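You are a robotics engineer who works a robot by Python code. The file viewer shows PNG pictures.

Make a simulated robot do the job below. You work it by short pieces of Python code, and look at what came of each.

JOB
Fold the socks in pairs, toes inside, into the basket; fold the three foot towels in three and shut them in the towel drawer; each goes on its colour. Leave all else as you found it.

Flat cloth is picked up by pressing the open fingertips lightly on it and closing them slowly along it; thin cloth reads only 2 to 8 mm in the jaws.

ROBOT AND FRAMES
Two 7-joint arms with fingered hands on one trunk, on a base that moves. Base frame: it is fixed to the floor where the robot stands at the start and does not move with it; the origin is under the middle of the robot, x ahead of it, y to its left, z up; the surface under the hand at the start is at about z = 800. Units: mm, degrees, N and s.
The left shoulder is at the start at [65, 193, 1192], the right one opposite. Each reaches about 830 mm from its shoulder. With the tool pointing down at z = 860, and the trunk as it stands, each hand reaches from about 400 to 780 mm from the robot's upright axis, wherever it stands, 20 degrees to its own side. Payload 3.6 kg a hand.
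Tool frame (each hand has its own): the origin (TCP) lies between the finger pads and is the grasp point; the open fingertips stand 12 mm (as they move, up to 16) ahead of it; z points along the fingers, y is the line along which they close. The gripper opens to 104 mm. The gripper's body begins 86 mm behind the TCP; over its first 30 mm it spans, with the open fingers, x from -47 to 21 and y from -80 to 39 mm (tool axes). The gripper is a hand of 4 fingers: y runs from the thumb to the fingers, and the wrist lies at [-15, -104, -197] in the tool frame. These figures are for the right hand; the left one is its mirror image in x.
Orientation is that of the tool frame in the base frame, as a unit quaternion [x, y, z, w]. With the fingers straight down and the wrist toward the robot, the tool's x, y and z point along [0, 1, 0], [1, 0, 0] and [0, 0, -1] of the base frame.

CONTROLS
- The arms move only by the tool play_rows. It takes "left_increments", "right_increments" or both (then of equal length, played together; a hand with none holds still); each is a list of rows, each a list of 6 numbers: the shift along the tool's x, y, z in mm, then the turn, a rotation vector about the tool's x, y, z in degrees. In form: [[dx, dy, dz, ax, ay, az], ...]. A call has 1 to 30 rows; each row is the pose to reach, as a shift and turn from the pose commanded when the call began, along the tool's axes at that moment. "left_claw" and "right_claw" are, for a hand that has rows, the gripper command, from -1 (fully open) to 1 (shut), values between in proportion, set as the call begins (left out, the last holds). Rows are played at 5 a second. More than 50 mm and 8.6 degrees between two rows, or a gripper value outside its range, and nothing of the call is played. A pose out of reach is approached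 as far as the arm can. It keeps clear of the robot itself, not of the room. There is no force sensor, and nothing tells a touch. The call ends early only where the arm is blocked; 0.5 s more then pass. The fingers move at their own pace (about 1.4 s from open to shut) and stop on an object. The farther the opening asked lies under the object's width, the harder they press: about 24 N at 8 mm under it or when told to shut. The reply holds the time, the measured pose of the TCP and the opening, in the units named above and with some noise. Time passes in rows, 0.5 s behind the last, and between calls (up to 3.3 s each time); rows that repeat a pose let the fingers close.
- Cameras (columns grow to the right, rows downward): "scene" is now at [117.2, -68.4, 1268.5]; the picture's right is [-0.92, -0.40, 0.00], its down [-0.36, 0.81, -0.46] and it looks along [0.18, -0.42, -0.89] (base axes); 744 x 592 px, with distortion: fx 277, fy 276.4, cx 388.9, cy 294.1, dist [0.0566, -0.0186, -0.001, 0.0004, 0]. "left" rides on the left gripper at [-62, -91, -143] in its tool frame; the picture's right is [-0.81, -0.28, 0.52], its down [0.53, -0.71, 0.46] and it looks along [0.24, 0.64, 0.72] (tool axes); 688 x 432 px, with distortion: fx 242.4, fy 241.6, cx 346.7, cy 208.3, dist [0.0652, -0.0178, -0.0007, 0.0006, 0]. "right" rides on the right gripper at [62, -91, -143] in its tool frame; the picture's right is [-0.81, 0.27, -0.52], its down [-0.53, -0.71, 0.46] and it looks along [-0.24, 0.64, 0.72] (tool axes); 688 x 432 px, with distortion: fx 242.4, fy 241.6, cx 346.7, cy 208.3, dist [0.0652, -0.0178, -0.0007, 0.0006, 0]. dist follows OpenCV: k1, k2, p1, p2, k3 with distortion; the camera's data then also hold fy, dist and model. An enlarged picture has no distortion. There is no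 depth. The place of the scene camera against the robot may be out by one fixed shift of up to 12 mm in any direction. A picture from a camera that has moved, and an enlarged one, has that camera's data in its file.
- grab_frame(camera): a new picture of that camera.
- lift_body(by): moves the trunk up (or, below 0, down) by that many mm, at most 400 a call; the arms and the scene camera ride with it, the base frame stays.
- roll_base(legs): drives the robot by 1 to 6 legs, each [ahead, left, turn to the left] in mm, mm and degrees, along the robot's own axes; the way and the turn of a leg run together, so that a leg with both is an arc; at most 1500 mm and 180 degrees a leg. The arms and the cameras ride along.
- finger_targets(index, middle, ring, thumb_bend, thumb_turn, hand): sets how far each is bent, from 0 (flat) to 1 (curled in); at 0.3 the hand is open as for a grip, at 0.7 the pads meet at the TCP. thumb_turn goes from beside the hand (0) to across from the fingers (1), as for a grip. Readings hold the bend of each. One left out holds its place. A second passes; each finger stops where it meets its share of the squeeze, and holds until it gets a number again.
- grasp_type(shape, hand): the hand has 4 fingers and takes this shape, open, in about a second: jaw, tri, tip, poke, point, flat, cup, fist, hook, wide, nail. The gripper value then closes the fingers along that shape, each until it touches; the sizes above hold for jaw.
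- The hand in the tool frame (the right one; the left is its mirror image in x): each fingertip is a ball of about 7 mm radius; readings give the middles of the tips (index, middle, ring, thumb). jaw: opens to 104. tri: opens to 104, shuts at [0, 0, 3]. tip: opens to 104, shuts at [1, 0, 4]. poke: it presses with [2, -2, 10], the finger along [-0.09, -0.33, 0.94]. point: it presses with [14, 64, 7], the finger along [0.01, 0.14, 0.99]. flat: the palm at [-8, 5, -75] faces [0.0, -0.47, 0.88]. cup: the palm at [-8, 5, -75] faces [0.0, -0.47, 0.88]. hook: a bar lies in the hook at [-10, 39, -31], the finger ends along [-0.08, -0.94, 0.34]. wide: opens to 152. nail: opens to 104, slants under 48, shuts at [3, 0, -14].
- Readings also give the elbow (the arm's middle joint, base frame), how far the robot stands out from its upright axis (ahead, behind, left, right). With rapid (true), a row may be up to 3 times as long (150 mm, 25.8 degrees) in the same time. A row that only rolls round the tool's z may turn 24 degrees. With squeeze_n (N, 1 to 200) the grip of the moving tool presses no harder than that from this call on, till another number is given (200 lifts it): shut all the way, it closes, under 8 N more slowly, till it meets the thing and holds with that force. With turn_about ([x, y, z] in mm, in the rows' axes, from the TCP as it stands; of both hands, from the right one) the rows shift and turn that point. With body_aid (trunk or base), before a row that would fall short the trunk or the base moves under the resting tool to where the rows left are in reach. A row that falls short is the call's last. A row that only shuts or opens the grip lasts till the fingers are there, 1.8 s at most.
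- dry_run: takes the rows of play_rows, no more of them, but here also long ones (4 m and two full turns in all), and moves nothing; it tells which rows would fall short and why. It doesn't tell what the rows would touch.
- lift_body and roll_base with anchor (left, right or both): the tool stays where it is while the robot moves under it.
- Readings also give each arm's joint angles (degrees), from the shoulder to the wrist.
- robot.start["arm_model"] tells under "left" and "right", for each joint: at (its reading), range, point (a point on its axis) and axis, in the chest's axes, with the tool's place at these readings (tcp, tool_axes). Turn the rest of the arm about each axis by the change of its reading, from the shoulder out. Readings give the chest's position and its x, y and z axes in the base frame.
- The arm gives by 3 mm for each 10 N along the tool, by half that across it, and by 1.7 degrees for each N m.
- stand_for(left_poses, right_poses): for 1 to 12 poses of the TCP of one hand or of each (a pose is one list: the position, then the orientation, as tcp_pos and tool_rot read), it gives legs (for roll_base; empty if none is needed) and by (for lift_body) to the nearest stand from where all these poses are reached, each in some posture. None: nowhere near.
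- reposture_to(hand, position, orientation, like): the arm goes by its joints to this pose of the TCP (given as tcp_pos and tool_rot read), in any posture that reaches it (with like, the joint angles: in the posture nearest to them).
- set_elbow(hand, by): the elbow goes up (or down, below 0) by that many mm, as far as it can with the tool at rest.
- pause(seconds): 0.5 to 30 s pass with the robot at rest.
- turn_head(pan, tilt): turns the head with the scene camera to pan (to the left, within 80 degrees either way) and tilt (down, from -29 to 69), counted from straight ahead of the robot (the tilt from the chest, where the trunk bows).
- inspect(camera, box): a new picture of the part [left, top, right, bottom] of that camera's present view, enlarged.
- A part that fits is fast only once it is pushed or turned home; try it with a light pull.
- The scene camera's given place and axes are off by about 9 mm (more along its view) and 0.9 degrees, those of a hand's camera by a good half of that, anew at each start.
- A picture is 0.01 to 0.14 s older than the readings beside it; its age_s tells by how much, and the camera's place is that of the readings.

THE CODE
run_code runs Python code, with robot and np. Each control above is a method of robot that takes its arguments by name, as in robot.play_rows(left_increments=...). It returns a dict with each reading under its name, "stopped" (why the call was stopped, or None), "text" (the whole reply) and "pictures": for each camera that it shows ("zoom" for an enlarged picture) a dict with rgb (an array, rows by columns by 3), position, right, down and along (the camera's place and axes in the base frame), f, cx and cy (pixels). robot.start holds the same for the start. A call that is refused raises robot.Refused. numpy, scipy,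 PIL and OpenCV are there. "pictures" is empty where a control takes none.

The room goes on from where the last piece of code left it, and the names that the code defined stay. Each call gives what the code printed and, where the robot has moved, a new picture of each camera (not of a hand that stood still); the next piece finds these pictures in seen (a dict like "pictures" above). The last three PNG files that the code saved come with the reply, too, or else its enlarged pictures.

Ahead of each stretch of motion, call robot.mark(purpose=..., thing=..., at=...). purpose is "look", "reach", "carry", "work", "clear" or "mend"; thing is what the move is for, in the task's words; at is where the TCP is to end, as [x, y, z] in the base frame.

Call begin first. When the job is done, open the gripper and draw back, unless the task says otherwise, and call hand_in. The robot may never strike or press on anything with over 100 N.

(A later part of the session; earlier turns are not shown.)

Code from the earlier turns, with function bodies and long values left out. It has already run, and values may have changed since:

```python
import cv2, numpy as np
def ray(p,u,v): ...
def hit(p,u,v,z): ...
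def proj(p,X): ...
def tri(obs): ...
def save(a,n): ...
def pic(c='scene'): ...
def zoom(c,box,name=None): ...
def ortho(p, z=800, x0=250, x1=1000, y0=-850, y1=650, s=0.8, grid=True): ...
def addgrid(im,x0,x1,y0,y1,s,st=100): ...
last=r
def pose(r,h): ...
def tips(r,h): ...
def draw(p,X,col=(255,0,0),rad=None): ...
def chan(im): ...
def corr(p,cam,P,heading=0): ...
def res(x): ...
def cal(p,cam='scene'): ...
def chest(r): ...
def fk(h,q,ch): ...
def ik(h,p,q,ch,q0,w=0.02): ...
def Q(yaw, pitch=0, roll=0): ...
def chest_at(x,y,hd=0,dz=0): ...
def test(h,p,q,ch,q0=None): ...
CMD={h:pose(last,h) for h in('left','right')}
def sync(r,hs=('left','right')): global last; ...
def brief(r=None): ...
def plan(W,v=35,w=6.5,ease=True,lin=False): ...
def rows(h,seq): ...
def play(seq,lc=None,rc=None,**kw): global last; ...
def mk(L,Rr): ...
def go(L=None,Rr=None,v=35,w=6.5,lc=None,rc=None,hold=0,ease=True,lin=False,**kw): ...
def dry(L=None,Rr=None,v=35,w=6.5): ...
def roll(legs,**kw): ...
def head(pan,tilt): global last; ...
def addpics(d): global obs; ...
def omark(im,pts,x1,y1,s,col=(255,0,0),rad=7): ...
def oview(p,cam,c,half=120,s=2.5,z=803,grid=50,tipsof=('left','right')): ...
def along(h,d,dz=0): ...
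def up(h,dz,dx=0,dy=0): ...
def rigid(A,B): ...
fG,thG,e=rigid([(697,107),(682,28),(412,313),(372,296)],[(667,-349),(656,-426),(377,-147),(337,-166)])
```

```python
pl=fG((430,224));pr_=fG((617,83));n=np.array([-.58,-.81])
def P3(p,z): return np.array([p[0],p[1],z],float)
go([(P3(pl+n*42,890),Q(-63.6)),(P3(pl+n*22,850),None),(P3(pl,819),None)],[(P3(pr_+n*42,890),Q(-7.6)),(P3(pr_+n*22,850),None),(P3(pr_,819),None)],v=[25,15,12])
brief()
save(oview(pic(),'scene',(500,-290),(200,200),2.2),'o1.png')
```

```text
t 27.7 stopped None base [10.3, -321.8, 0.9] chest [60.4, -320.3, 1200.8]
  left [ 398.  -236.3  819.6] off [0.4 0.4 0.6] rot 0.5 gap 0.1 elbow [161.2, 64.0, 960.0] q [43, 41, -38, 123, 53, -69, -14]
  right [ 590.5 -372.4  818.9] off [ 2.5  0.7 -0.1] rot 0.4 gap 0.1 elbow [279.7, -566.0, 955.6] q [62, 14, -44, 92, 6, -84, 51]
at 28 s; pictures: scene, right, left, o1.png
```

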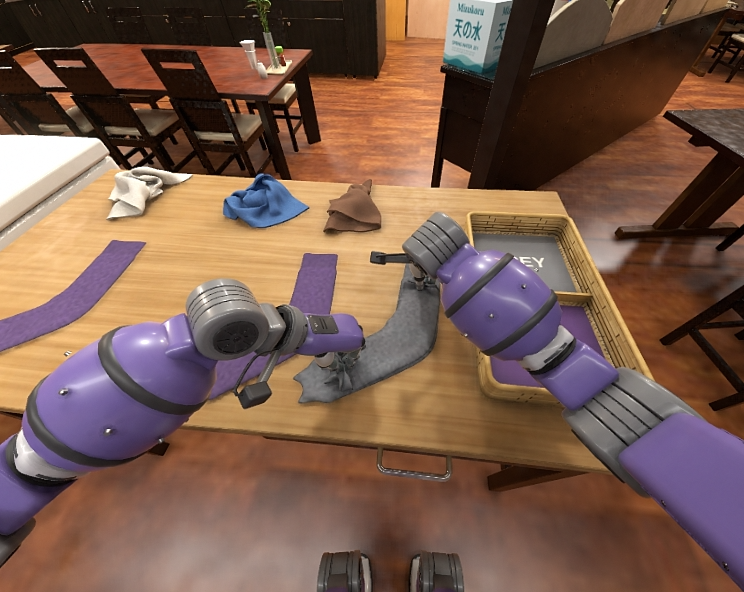

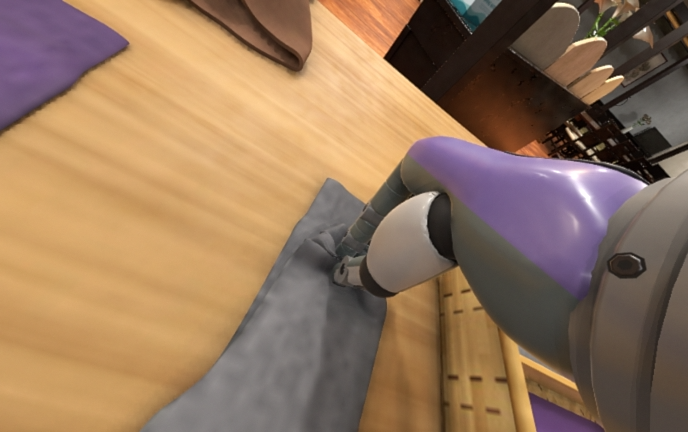

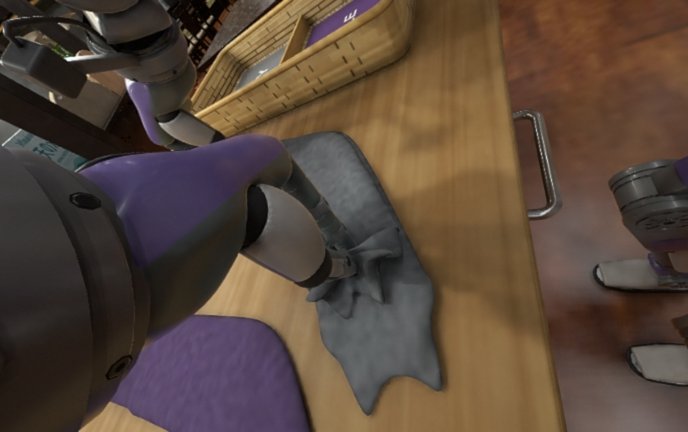

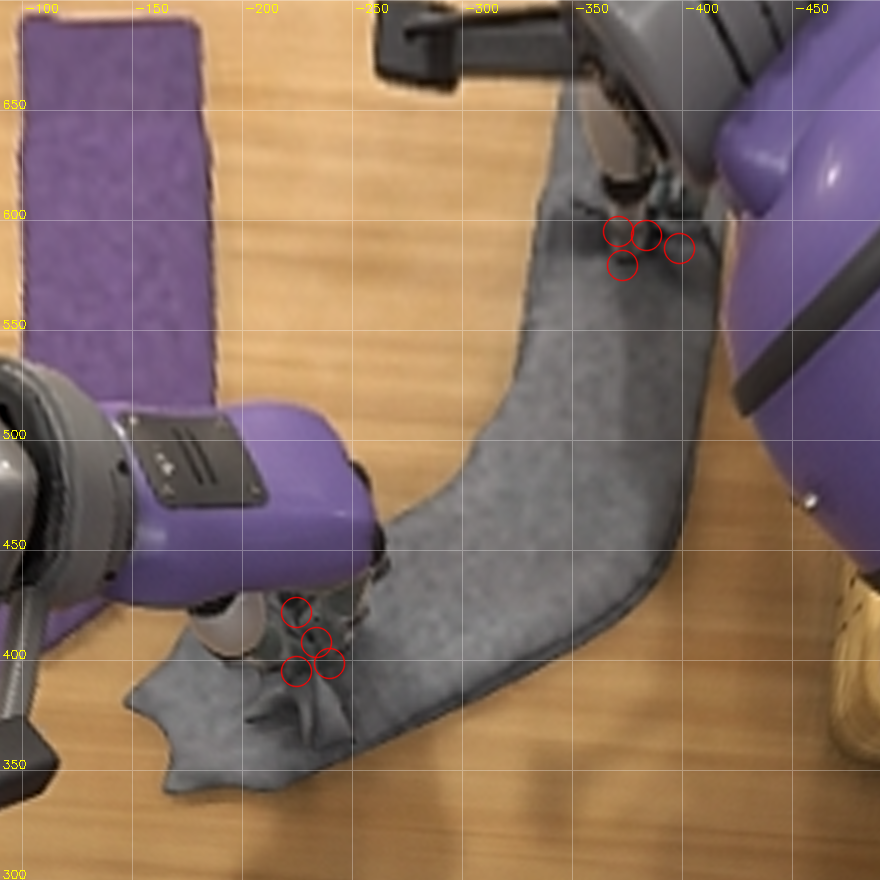

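```python
robot.mark(purpose="clear", thing="grey sock", at=[385,-212,860])
go([(along('left',-26,-2),None)],[(along('right',26,-2),None)],v=9,ease=False,lc=0,rc=0,hold=1)
brief()
go([up('left',40)],[up('right',40)],v=20)
a=zoom('left',[260,170,480,430]);b=zoom('right',[240,140,420,330])
```

```text
t 28.9 stopped None base [10.3, -321.8, 0.9] chest [60.4, -320.2, 1200.8]
  left [ 387.5 -213.5  816.7] off [ 1.5 -0.1 -0.3] rot 0.5 gap 51.1 elbow [148.2, 86.5, 972.4] q [39, 46, -35, 125, 56, -66, -16]
  right [ 614.7 -376.3  817.2] off [1.  0.3 0.2] rot 0.2 gap 51.3 elbow [290.0, -563.0, 963.8] q [65, 14, -44, 85, 7, -81, 50]
at 30 s; pictures: scene, right, left, 038_zoom.png, 039_zoom.png
```

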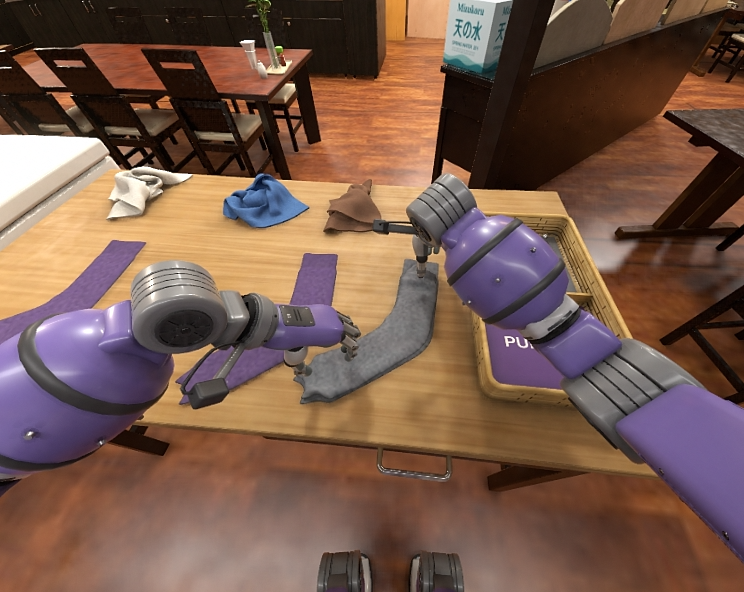

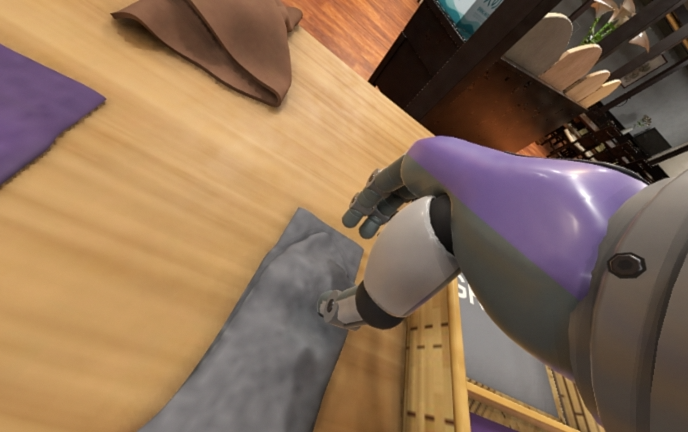

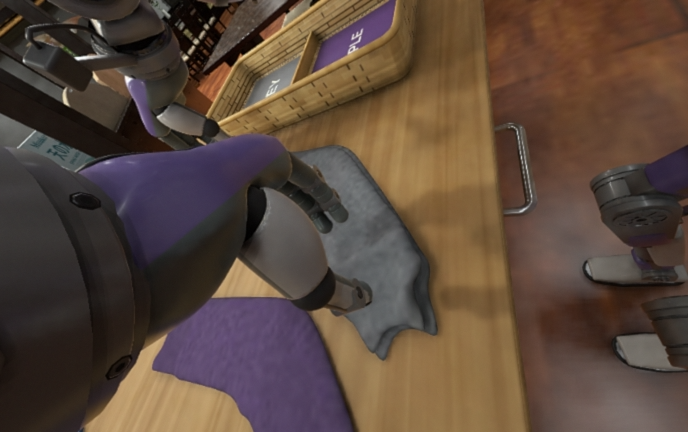

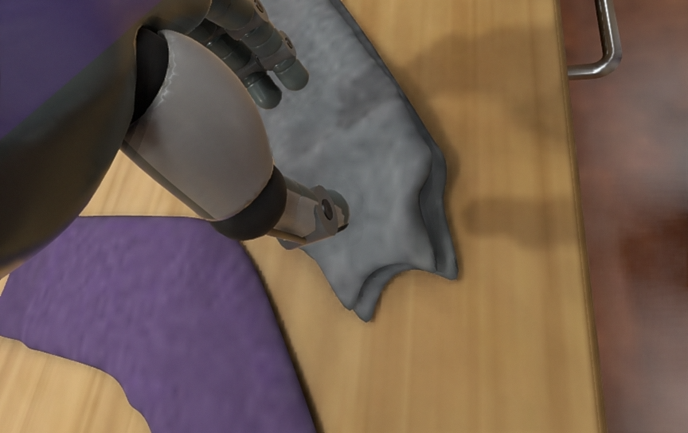

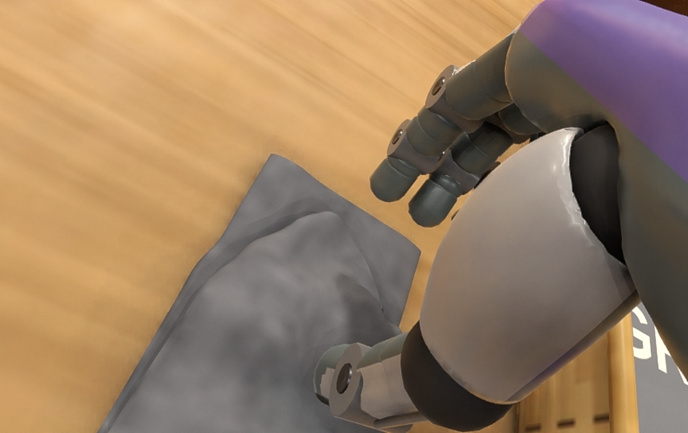

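```python
z=zoom('scene',[280,235,470,420])
save(np.hstack([oview(z,'scene',(505,-290),(190,170),2.4,z=806),oview(b,'right',(610,-380),(76,76),6,z=806)]),'o1.png')
save(z['rgb'],'z.png')
```

```text
at 30 s; pictures: o1.png, z.png
```

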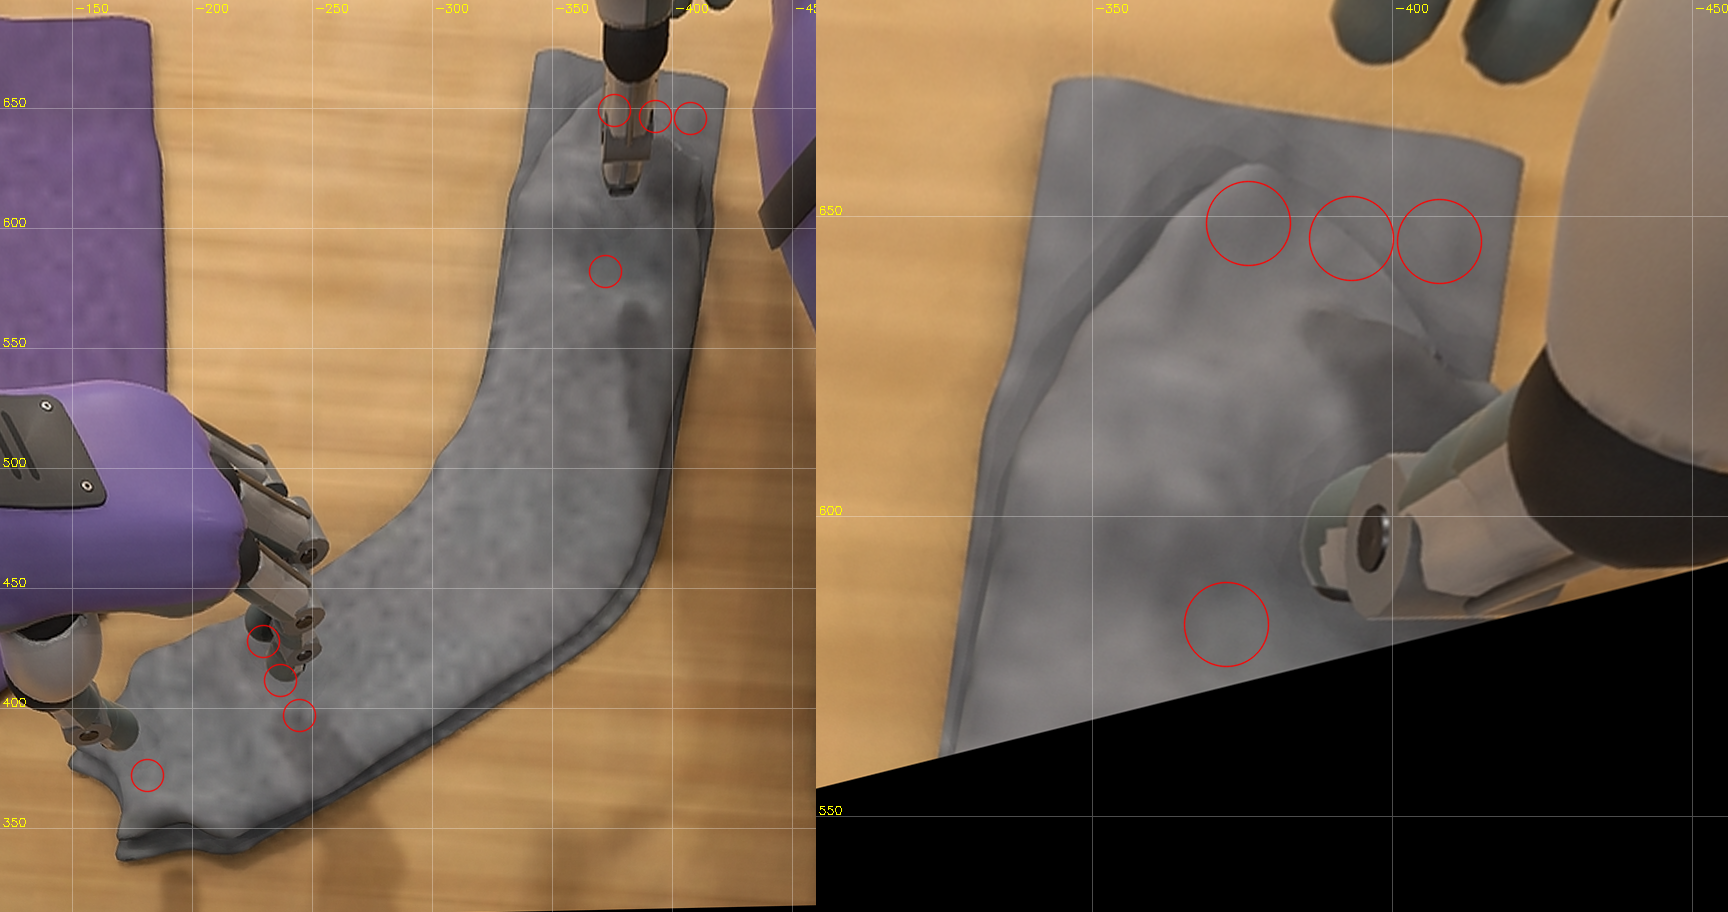

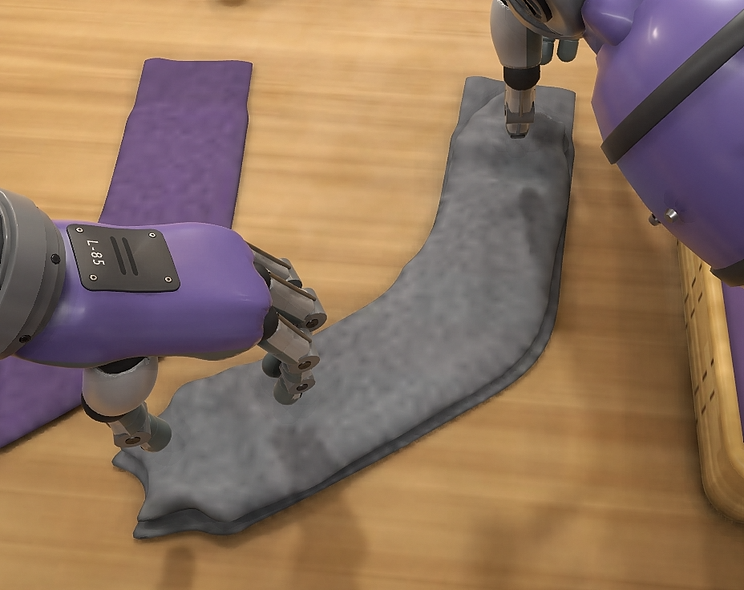

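```python
poly=np.array([(669,-344),(657,-423),(600,-416),(500,-402),(460,-394),(440,-380),(425,-360),(400,-315),(350,-240),(338,-215),(337,-169),(360,-167),(377,-149),(395,-170),(420,-178),(450,-245),(480,-285),(510,-310),(550,-323),(610,-333)],float)
from matplotlib.path import Path
```

```text
Traceback (most recent call last):
  File "code24", line 3, in <module>
    from matplotlib.path import Path
ModuleNotFoundError: No module named 'matplotlib'
at 30 s; pictures: none, as the robot has not moved
```

```python
poly=np.array([(669,-344),(657,-423),(600,-416),(500,-402),(460,-394),(440,-380),(425,-360),(400,-315),(350,-240),(338,-215),(337,-169),(360,-167),(377,-149),(395,-170),(420,-178),(450,-245),(480,-285),(510,-310),(550,-323),(610,-333)],float)
from scipy.spatial import ConvexHull
pc=poly.astype(np.float32)
gx,gy=np.meshgrid(np.arange(330,680,4.),np.arange(-430,-140,4.))
G=np.array([p for p in np.c_[gx.ravel(),gy.ravel()] if cv2.pointPolygonTest(pc,tuple(map(float,p)),False)>0])
Cc=np.array([663,-384.]);Bc=np.array([468,-350.]);Tc=np.array([360,-163.])
uf=(Bc-Tc)/np.linalg.norm(Bc-Tc);ul=(Bc-Cc)/np.linalg.norm(Bc-Cc)
def rot2(u,a): a=np.radians(a);return np.array([u[0]*np.cos(a)-u[1]*np.sin(a),u[0]*np.sin(a)+u[1]*np.cos(a)])
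def refl(P,o,n,loss): d=(P-o)@n; return P-np.outer(2*d+np.minimum(loss,-d),n)
toe=G[(G-Tc)@uf<55]
out=[]
for s1 in range(105,165,8):
  for a1 in range(0,31,5):
    o1=Tc+uf*s1;n1=rot2(uf,a1);m1=((G-o1)@n1<0)&((G-Bc)@uf<0)&(G[:,1]>-345)
    F1=refl(G[m1],o1,n1,10);tt=refl(toe,o1,n1,10)
    for s2 in range(120,185,8):
      for a2 in range(-30,1,5):
        o2=Cc+ul*s2;n2=rot2(ul,a2);m2=((G-o2)@n2<0)&~m1
        F2=refl(G[m2],o2,n2,16);mid=G[~m1&~m2]
        h2=cv2.convexHull(F2.astype(np.float32))
        mar=np.array([cv2.pointPolygonTest(h2,tuple(map(float,p)),True) for p in tt[::3]])
        bel=np.mean([cv2.pointPolygonTest(pc,tuple(map(float,p)),False)>0 for p in tt[::3]])
        A=ConvexHull(np.vstack([F1,F2,mid])).volume
        out.append((A/1000-mar.min()*.15+10*(1-bel),s1,a1,s2,a2,A/1000,mar.min(),bel))
out.sort();print(np.array(out[:8]).round(2))
_,s1,a1,s2,a2,*_=out[0]
o1=Tc+uf*s1;n1=rot2(uf,a1);o2=Cc+ul*s2;n2=rot2(ul,a2)
m1=((G-o1)@n1<0)&(G[:,1]>-345);m2=((G-o2)@n2<0)&~m1
im=oview(z,'scene',(505,-290),(190,170),2.4,z=806,tipsof=())
omark(im,refl(G[m1],o1,n1,10),695,-120,2.4,(255,0,0),.5);omark(im,refl(G[m2],o2,n2,16),695,-120,2.4,(0,255,0),.5)
save(im,'o1.png');print(o1,n1,o2,n2)
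```

```text
[[ 13.93 137.     5.   136.    -5.    13.36  -3.82   1.  ]
 [ 13.95 137.     5.   144.    -5.    13.66  -1.91   1.  ]
 [ 14.12 129.     5.   152.   -10.    13.6   -1.15   0.96]
 [ 14.31 129.     5.   144.   -10.    13.38  -3.88   0.96]
 [ 14.41 137.     5.   144.     0.    14.11  -1.99   1.  ]
 [ 14.55 137.    10.   136.   -10.    13.24  -4.81   0.94]
 [ 14.57 137.     5.   136.     0.    14.03  -3.55   1.  ]
 [ 14.57 137.     5.   128.    -5.    13.7   -5.77   1.  ]]
[ 428.517 -281.636] [ 0.574 -0.819] [ 529.021 -360.64 ] [-0.966  0.257]
at 30 s; pictures: o1.png
```

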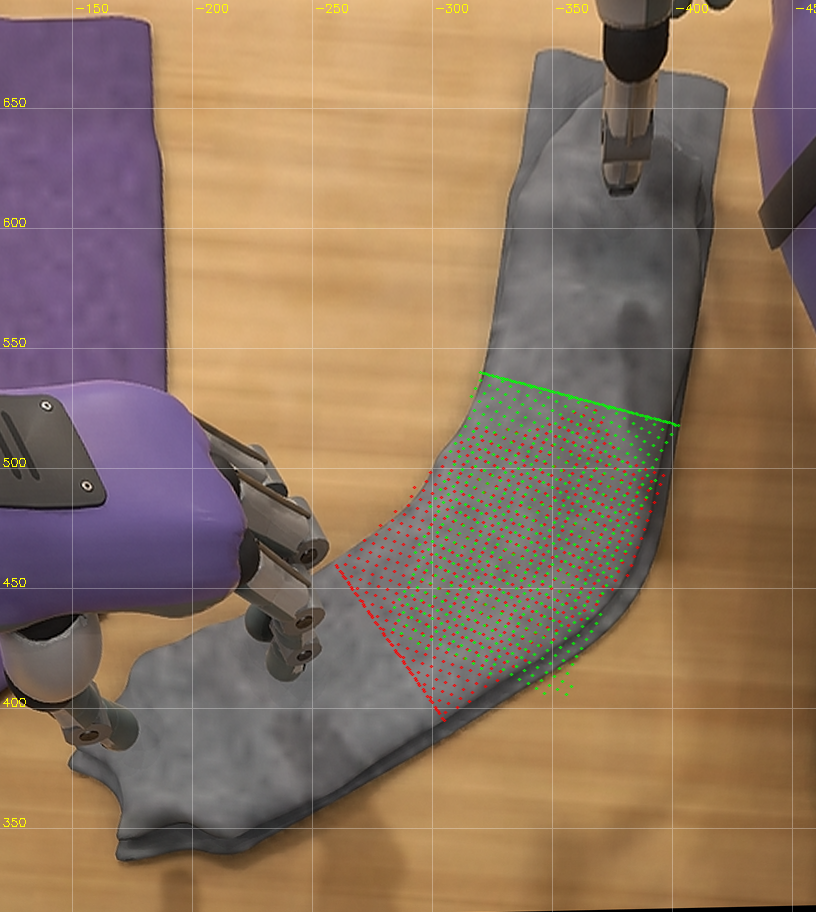

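```python
robot.mark(purpose="reach", thing="toes of the grey socks", at=[366,-177,812])
go([((368,-180,835),Q(-60,6)),((366,-177,820),None)],[((630,-440,905),Q(0)),((630,-520,935),Q(8))],v=[35,35],lin=True)
go([((366,-177,811.5),None)],v=6)
brief();print(tips(last,'left'))
go([(along('left',26,0.5),None)],v=5,ease=False,lc=1,hold=3,squeeze_n=7)
brief();print(tips(last,'left'))
a=zoom('left',[280,180,440,340])
```

```text
t 32.3 stopped None base [10.3, -321.7, 0.9] chest [60.2, -320.4, 1200.4]
  left [ 366.5 -177.2  814.2] off [ 0.5 -0.2  2.7] rot 0.5 gap 52.0 elbow [96.8, 123.4, 1007.7] q [26, 56, -27, 128, 60, -52, -19]
  right [ 630.5 -520.3  938.3] off [ 0.5 -0.3  3.3] rot 0.2 gap 51.3 elbow [291.2, -668.1, 1020.0] q [71, 34, -30, 94, 37, -83, 21]
[[ 378.297 -209.27   813.376]
 [ 392.454 -200.397  813.567]
 [ 408.031 -191.991  817.69 ]
 [ 349.69  -147.816  807.955]]
t 34.6 stopped None base [10.3, -321.8, 0.9] chest [60.2, -320.3, 1200.3]
  left [ 380.1 -199.7  814.3] off [ 1.1 -0.2  2.3] rot 0.5 gap 20.2 elbow [114.7, 104.4, 978.9] q [31, 50, -30, 127, 57, -56, -17]
  right [ 630.4 -520.3  938.5] off [ 0.4 -0.3  3.5] rot 0.2 gap 51.3 elbow [291.2, -668.1, 1020.0] q [71, 34, -30, 94, 37, -83, 21]
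[[ 377.225 -207.252  810.655]
 [ 390.699 -195.61   810.408]
 [ 405.227 -187.608  814.641]
 [ 359.856 -164.26   807.348]]
at 35 s; pictures: scene, right, left, 045_zoom.png
```

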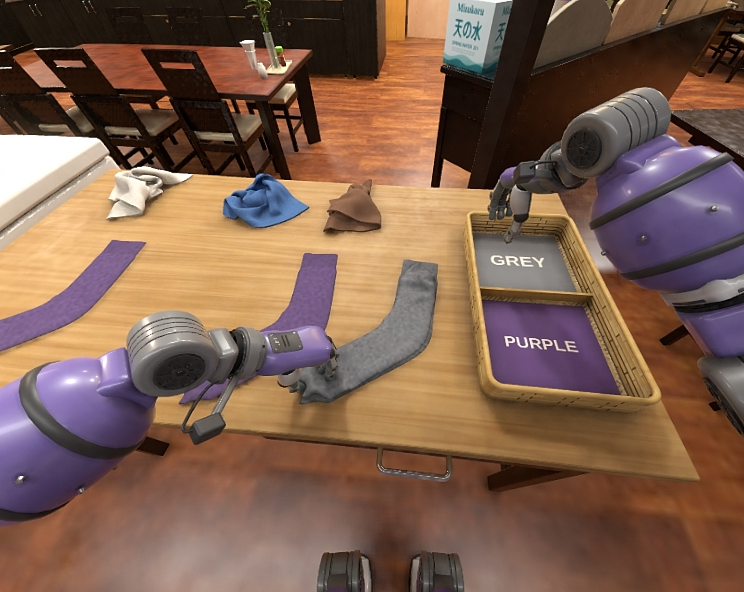

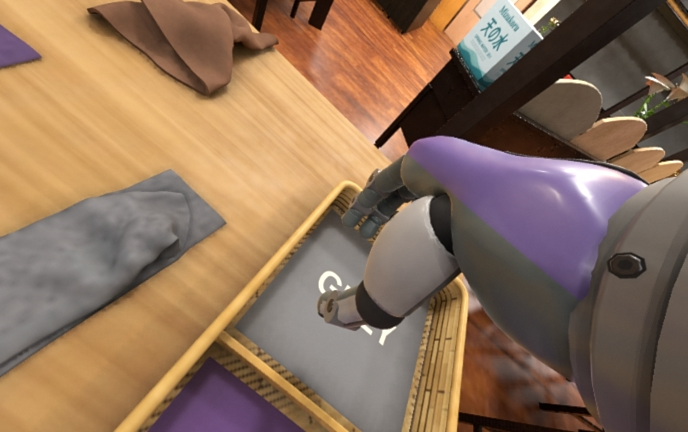

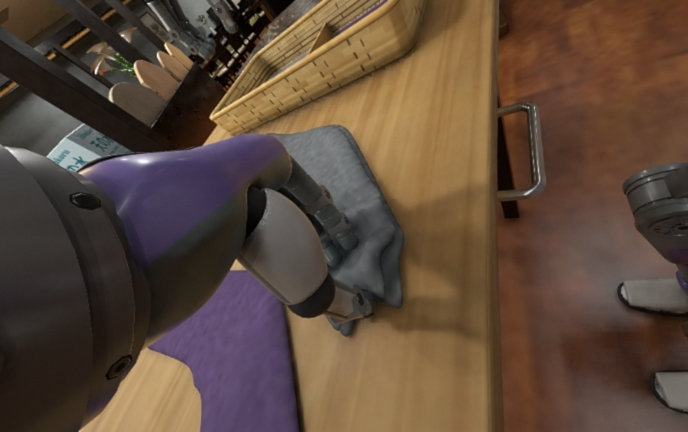

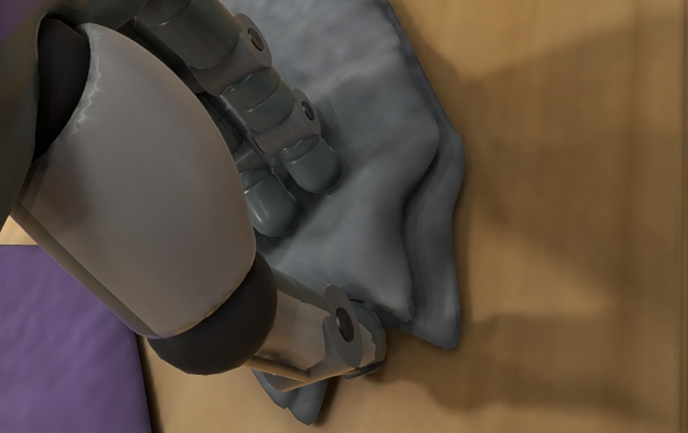

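```python
go([(along('left',2,1.0),None)],v=5,ease=False,lc=1,hold=4,squeeze_n=24)
brief();print(tips(last,'left'))
a=zoom('left',[280,180,440,340])
```

```text
t 36.6 stopped None base [10.3, -321.7, 0.9] chest [60.4, -320.2, 1200.3]
  left [ 380.4 -201.9  814.2] off [ 0.4 -0.7  1.2] rot 0.2 gap 0.9 elbow [113.0, 101.7, 980.6] q [31, 50, -30, 127, 57, -56, -18]
  right [ 630.6 -520.2  938.5] off [ 0.6 -0.2  3.5] rot 0.2 gap 51.3 elbow [291.2, -668.1, 1020.0] q [71, 34, -30, 94, 37, -83, 21]
[[ 374.519 -203.32   811.5  ]
 [ 387.197 -195.083  810.935]
 [ 404.606 -188.222  813.761]
 [ 371.764 -186.452  810.344]]
at 37 s; pictures: scene, left, 048_zoom.png
```

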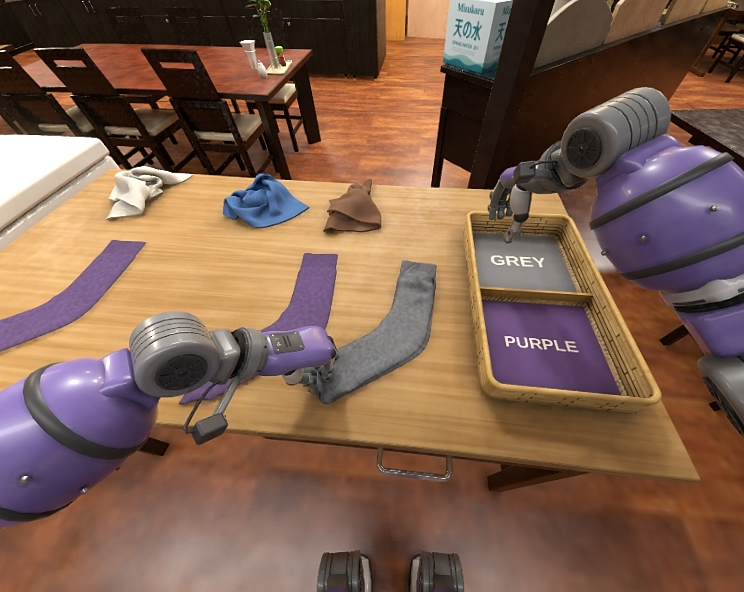

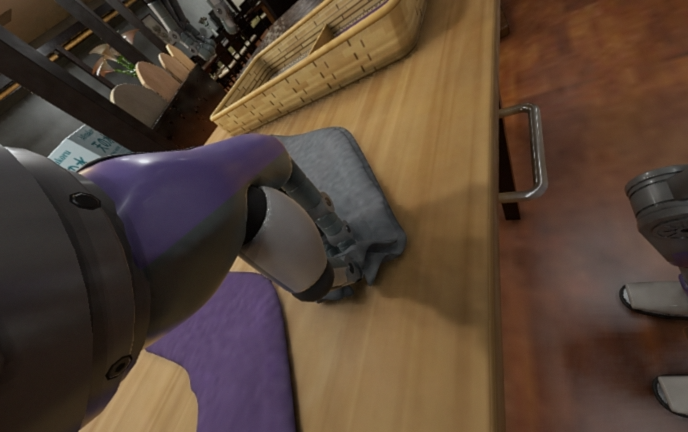

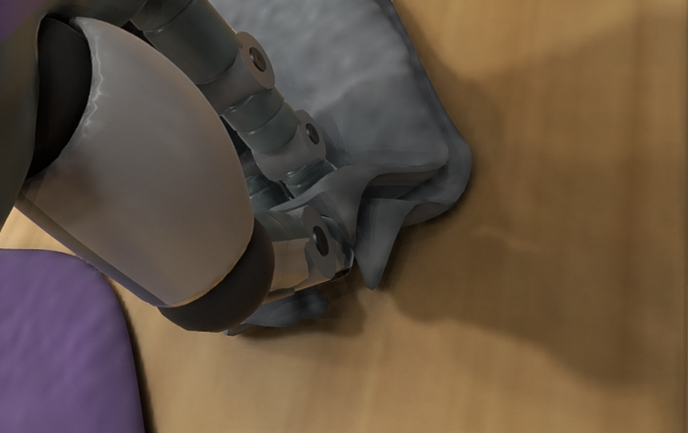

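```python
robot.mark(purpose="work", thing="fold the grey toes in", at=[478,-328,826])
g=np.array([380,-201.]);n1=rot2(uf,8)
go([(P3(g+n1*8,835),Q(-59,5)),(P3(g+n1*35,865),Q(-56,3)),(P3(g+n1*80,880),Q(-52,0))],v=[14,20,20])
brief()
z=zoom('scene',[280,235,470,420])
```

```text
t 38.8 stopped None base [10.3, -321.7, 0.9] chest [60.7, -320.2, 1200.3]
  left [ 429.3 -265.9  879.8] off [ 0.  -1.9 -0.2] rot 0.3 gap 0.8 elbow [210.8, 28.0, 958.9] q [52, 33, -38, 126, 46, -82, 4]
  right [ 630.8 -520.2  938.3] off [ 0.8 -0.2  3.3] rot 0.2 gap 51.3 elbow [291.2, -668.1, 1020.0] q [71, 34, -30, 94, 37, -83, 21]
at 39 s; pictures: scene, left, 051_zoom.png
```

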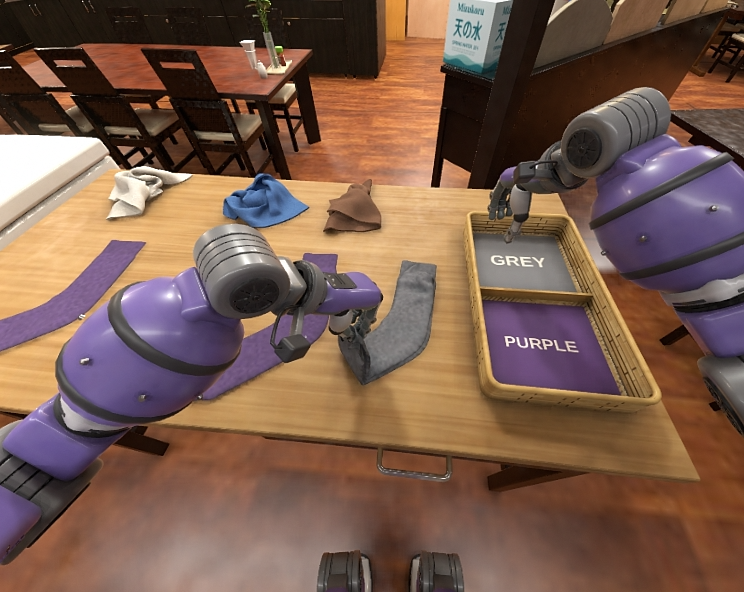

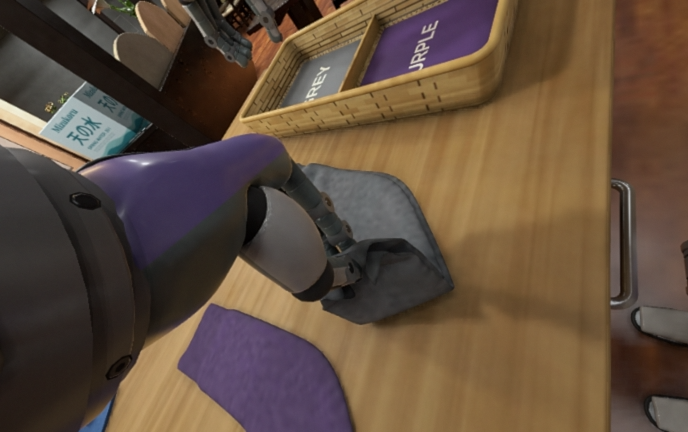

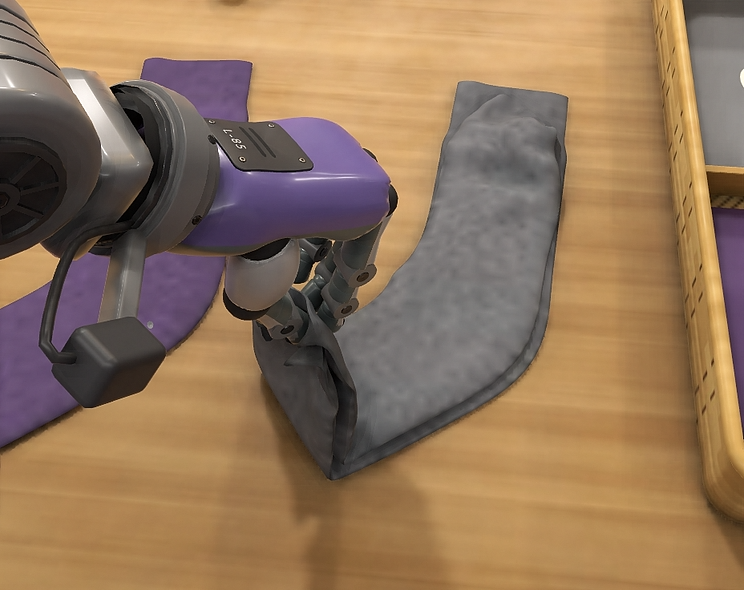

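```python
go([(P3(g+n1*125,864),Q(-48,-8)),(P3(g+n1*152,840),Q(-45,-15)),(P3(g+n1*160,827),Q(-44,-17))],v=[20,18,12])
brief()
z=zoom('scene',[310,255,470,400])
robot.mark(purpose="clear", thing="grey toes", at=[470,-280,900])
go([(P3(g+n1*178,830),Q(-44,-12)),(P3(g+n1*192,845),Q(-44,-8)),(P3(g+n1*192,875),Q(-44,-4))],v=[7,10,20],lc=0.25,ease=False)
z=zoom('scene',[310,255,470,400]);a=zoom('left',[260,170,480,400])
```

```text
t 41.2 stopped None base [10.3, -321.7, 0.9] chest [60.7, -320.3, 1200.3]
  left [ 478.7 -328.4  829. ] off [ 0.2 -1.3  2. ] rot 0.2 gap 0.6 elbow [285.2, -73.3, 963.8] q [65, 13, -50, 97, 36, -92, 10]
  right [ 630.8 -520.2  938.3] off [ 0.8 -0.2  3.3] rot 0.2 gap 51.3 elbow [291.2, -668.1, 1020.0] q [71, 34, -30, 94, 37, -83, 21]
at 43 s; pictures: scene, left, 054_zoom.png, 056_zoom.png, 057_zoom.png
```

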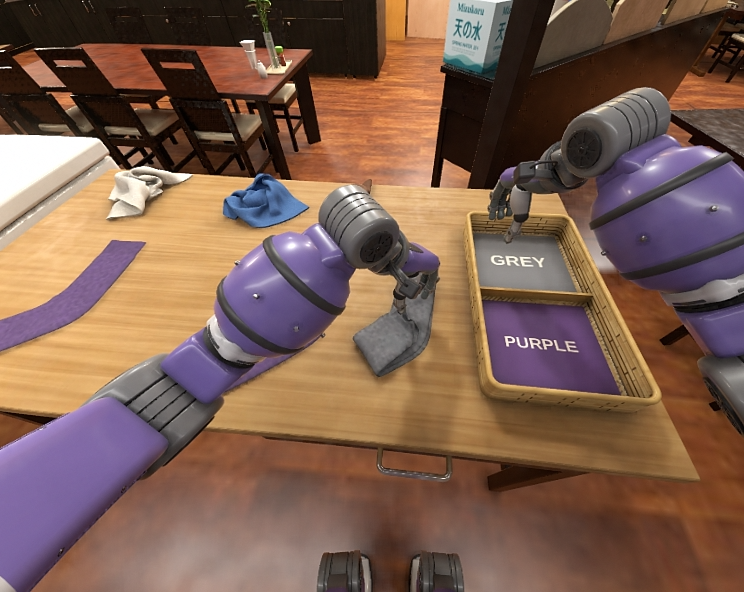

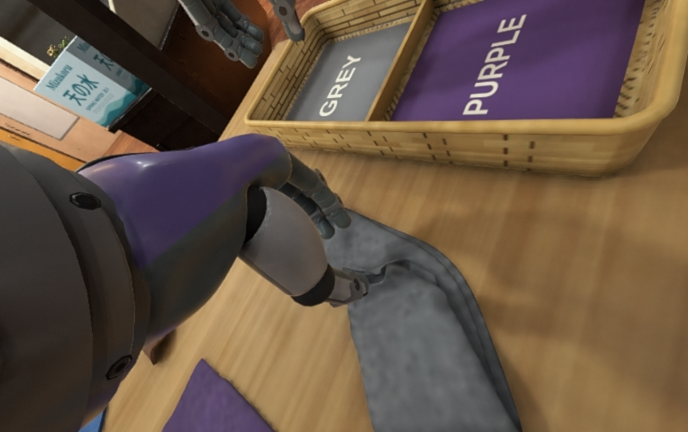

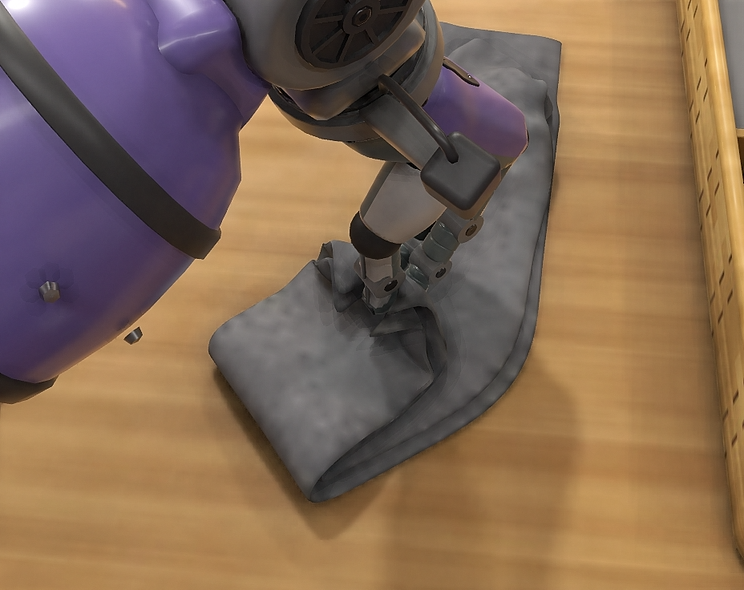

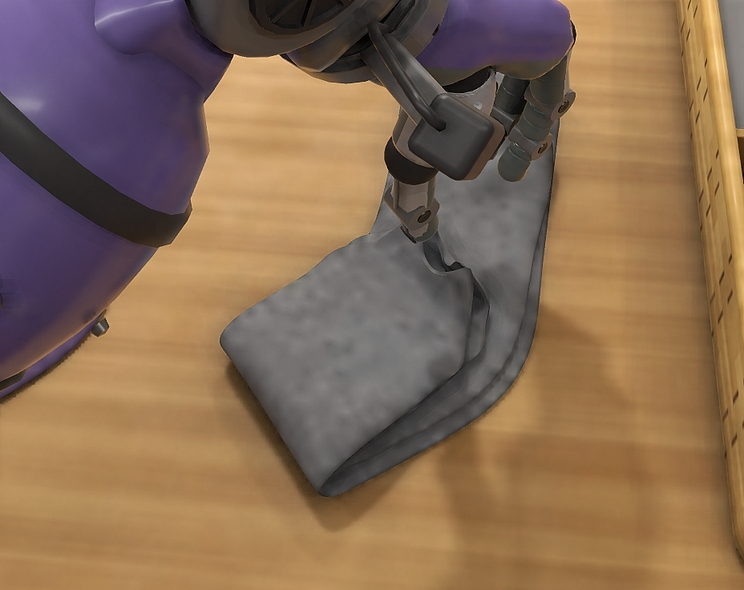

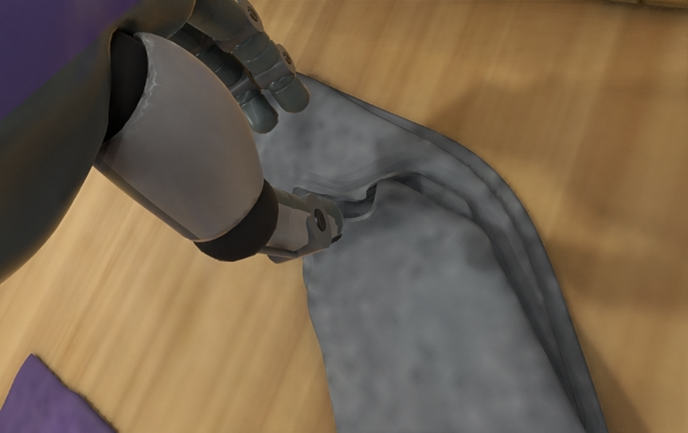

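```python
robot.mark(purpose="reach", thing="cuffs of the grey socks", at=[643,-374,812])
go([((470,-220,900),Q(-44,0)),((430,-70,900),Q(-45,0)),((420,-20,900),Q(-45,0))],[((632,-490,925),Q(5)),((640,-405,895),Q(-5,-3)),((643,-375,845),Q(-10,-5))],v=[40,40,25],rc=0.2)
brief()
z=zoom('scene',[310,245,470,400]);b=zoom('right',[240,140,420,330])
save(np.hstack([oview(z,'scene',(535,-330),(160,130),2.8,z=808),oview(b,'right',(620,-380),(64,76),7,z=804)]),'o1.png')
```

```text
t 45.8 stopped None base [10.3, -321.8, 0.9] chest [60.6, -320.3, 1200.5]
  left [418.5 -20.6 899.4] off [-1.5 -0.6 -0.6] rot 0.3 gap 38.0 elbow [82.4, 157.8, 1058.4] q [20, 65, 4, 120, 80, -65, -23]
  right [ 644.6 -375.4  846.1] off [ 1.6 -0.4  1.1] rot 0.3 gap 42.4 elbow [325.6, -539.8, 997.2] q [73, 9, -42, 74, 12, -84, 46]
at 46 s; pictures: scene, right, left, o1.png
```

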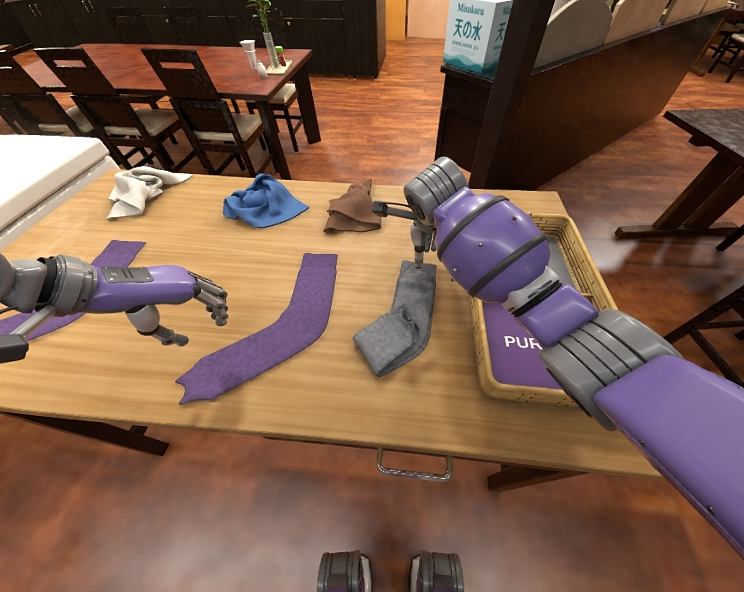

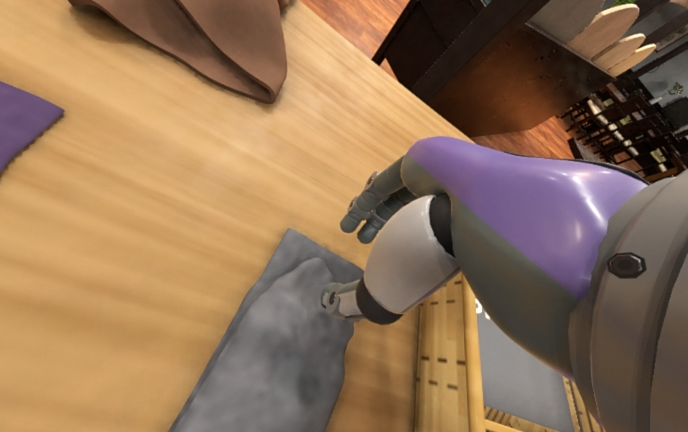

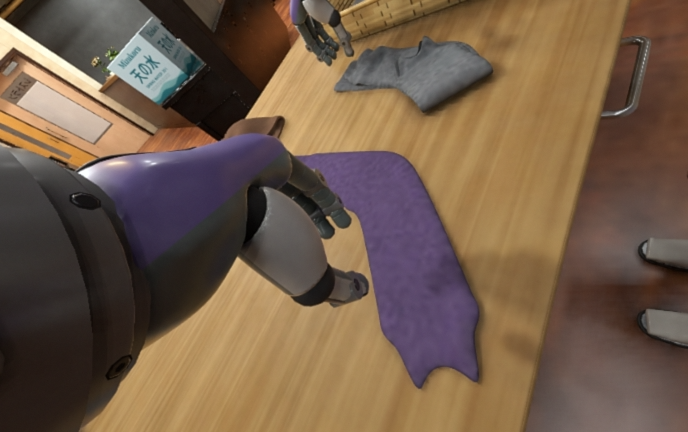

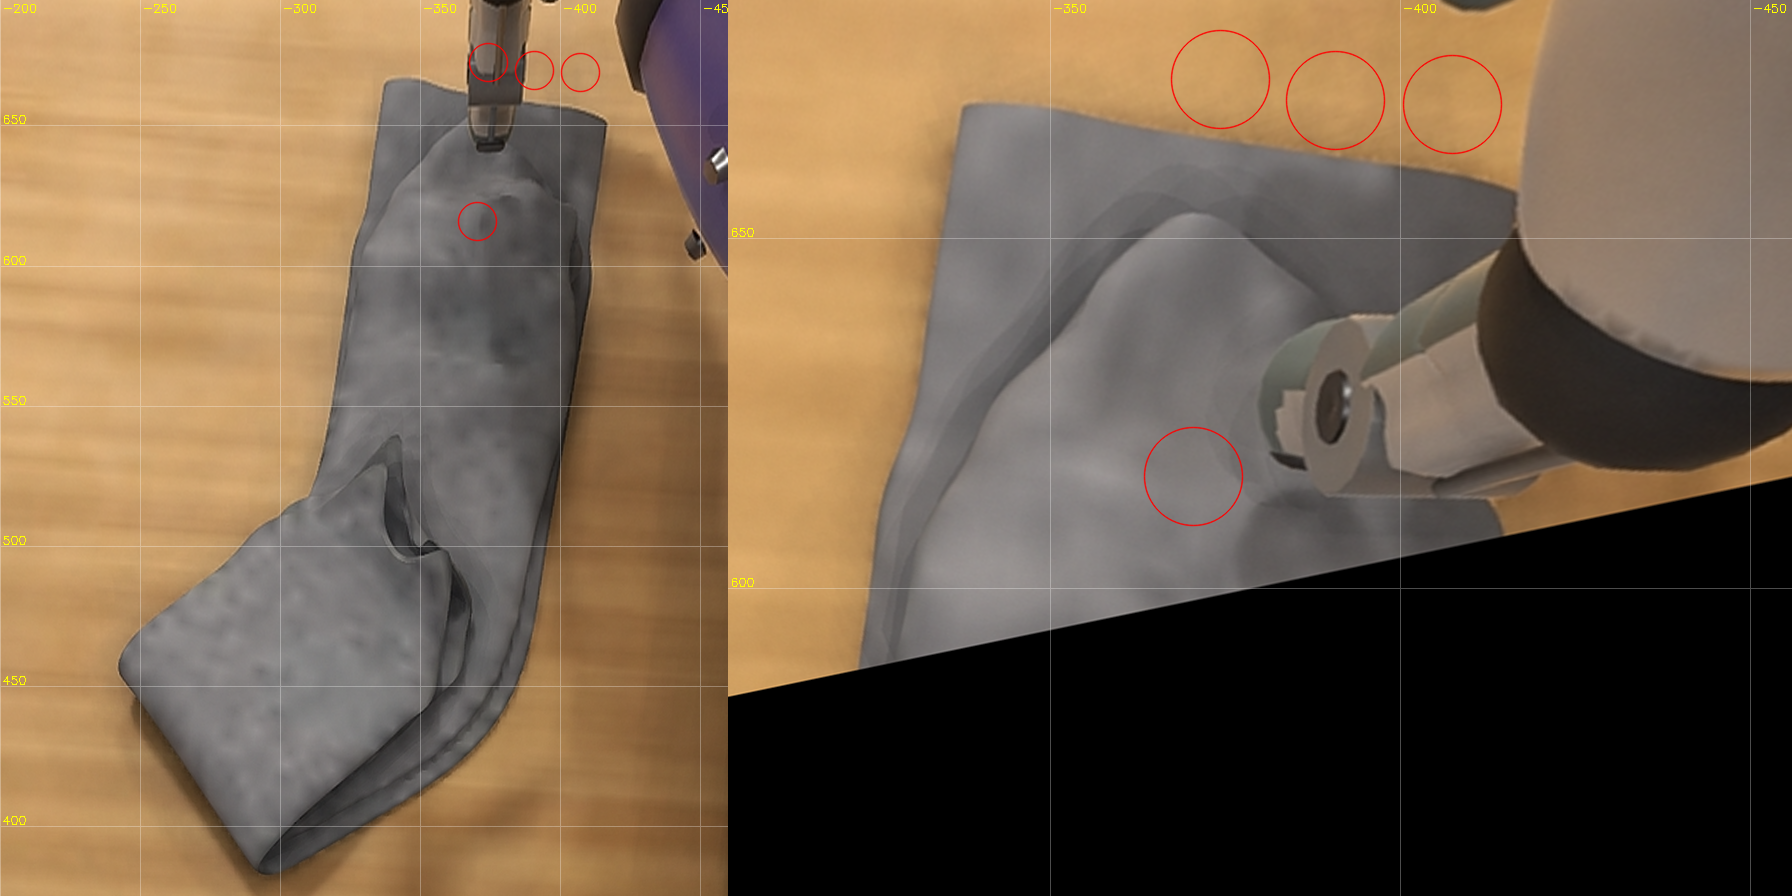

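```python
go([((642,-375,822),Q(-10,-3.5)),((642,-375,811.5),None)],v=[15,6]) if False else go(Rr=[((642,-375,822),Q(-10,-3.5)),((642,-375,811.5),None)],v=[15,6])
brief();print(tips(last,'right'))
go(Rr=[(along('right',-20,0.5),None)],v=7,ease=False,rc=1,hold=3,squeeze_n=22)
brief();print(tips(last,'right'))
b=zoom('right',[270,190,410,330])
```

```text
t 46.9 stopped None base [10.3, -321.8, 0.9] chest [60.4, -320.2, 1200.5]
  left [418.3 -20.4 899.5] off [-1.7 -0.4 -0.5] rot 0.3 gap 38.0 elbow [82.4, 157.8, 1058.4] q [20, 65, 4, 120, 80, -65, -23]
  right [ 643.4 -375.7  813.7] off [ 1.4 -0.7  2.2] rot 0.3 gap 42.4 elbow [314.4, -538.7, 983.8] q [70, 9, -42, 72, 10, -79, 48]
[[ 671.504 -374.646  808.428]
 [ 668.593 -391.09   808.654]
 [ 667.995 -407.725  812.138]
 [ 614.769 -370.888  812.549]]
t 48.6 stopped None base [10.3, -321.7, 0.9] chest [59.5, -320.0, 1201.1]
  left [418.  -20.6 900.1] off [-2.  -0.6  0.1] rot 0.3 gap 38.0 elbow [82.4, 157.8, 1058.4] q [20, 65, 4, 119, 80, -65, -23]
  right [ 622.3 -370.9  813.5] off [-0.   0.6  1.5] rot 0.5 gap 1.0 elbow [305.1, -545.6, 974.8] q [68, 11, -44, 78, 10, -82, 50]
[[ 629.289 -366.808  807.376]
 [ 627.002 -383.161  809.001]
 [ 624.029 -398.387  812.592]
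 [ 606.713 -368.419  811.373]]
at 49 s; pictures: scene, right, 065_zoom.png
```

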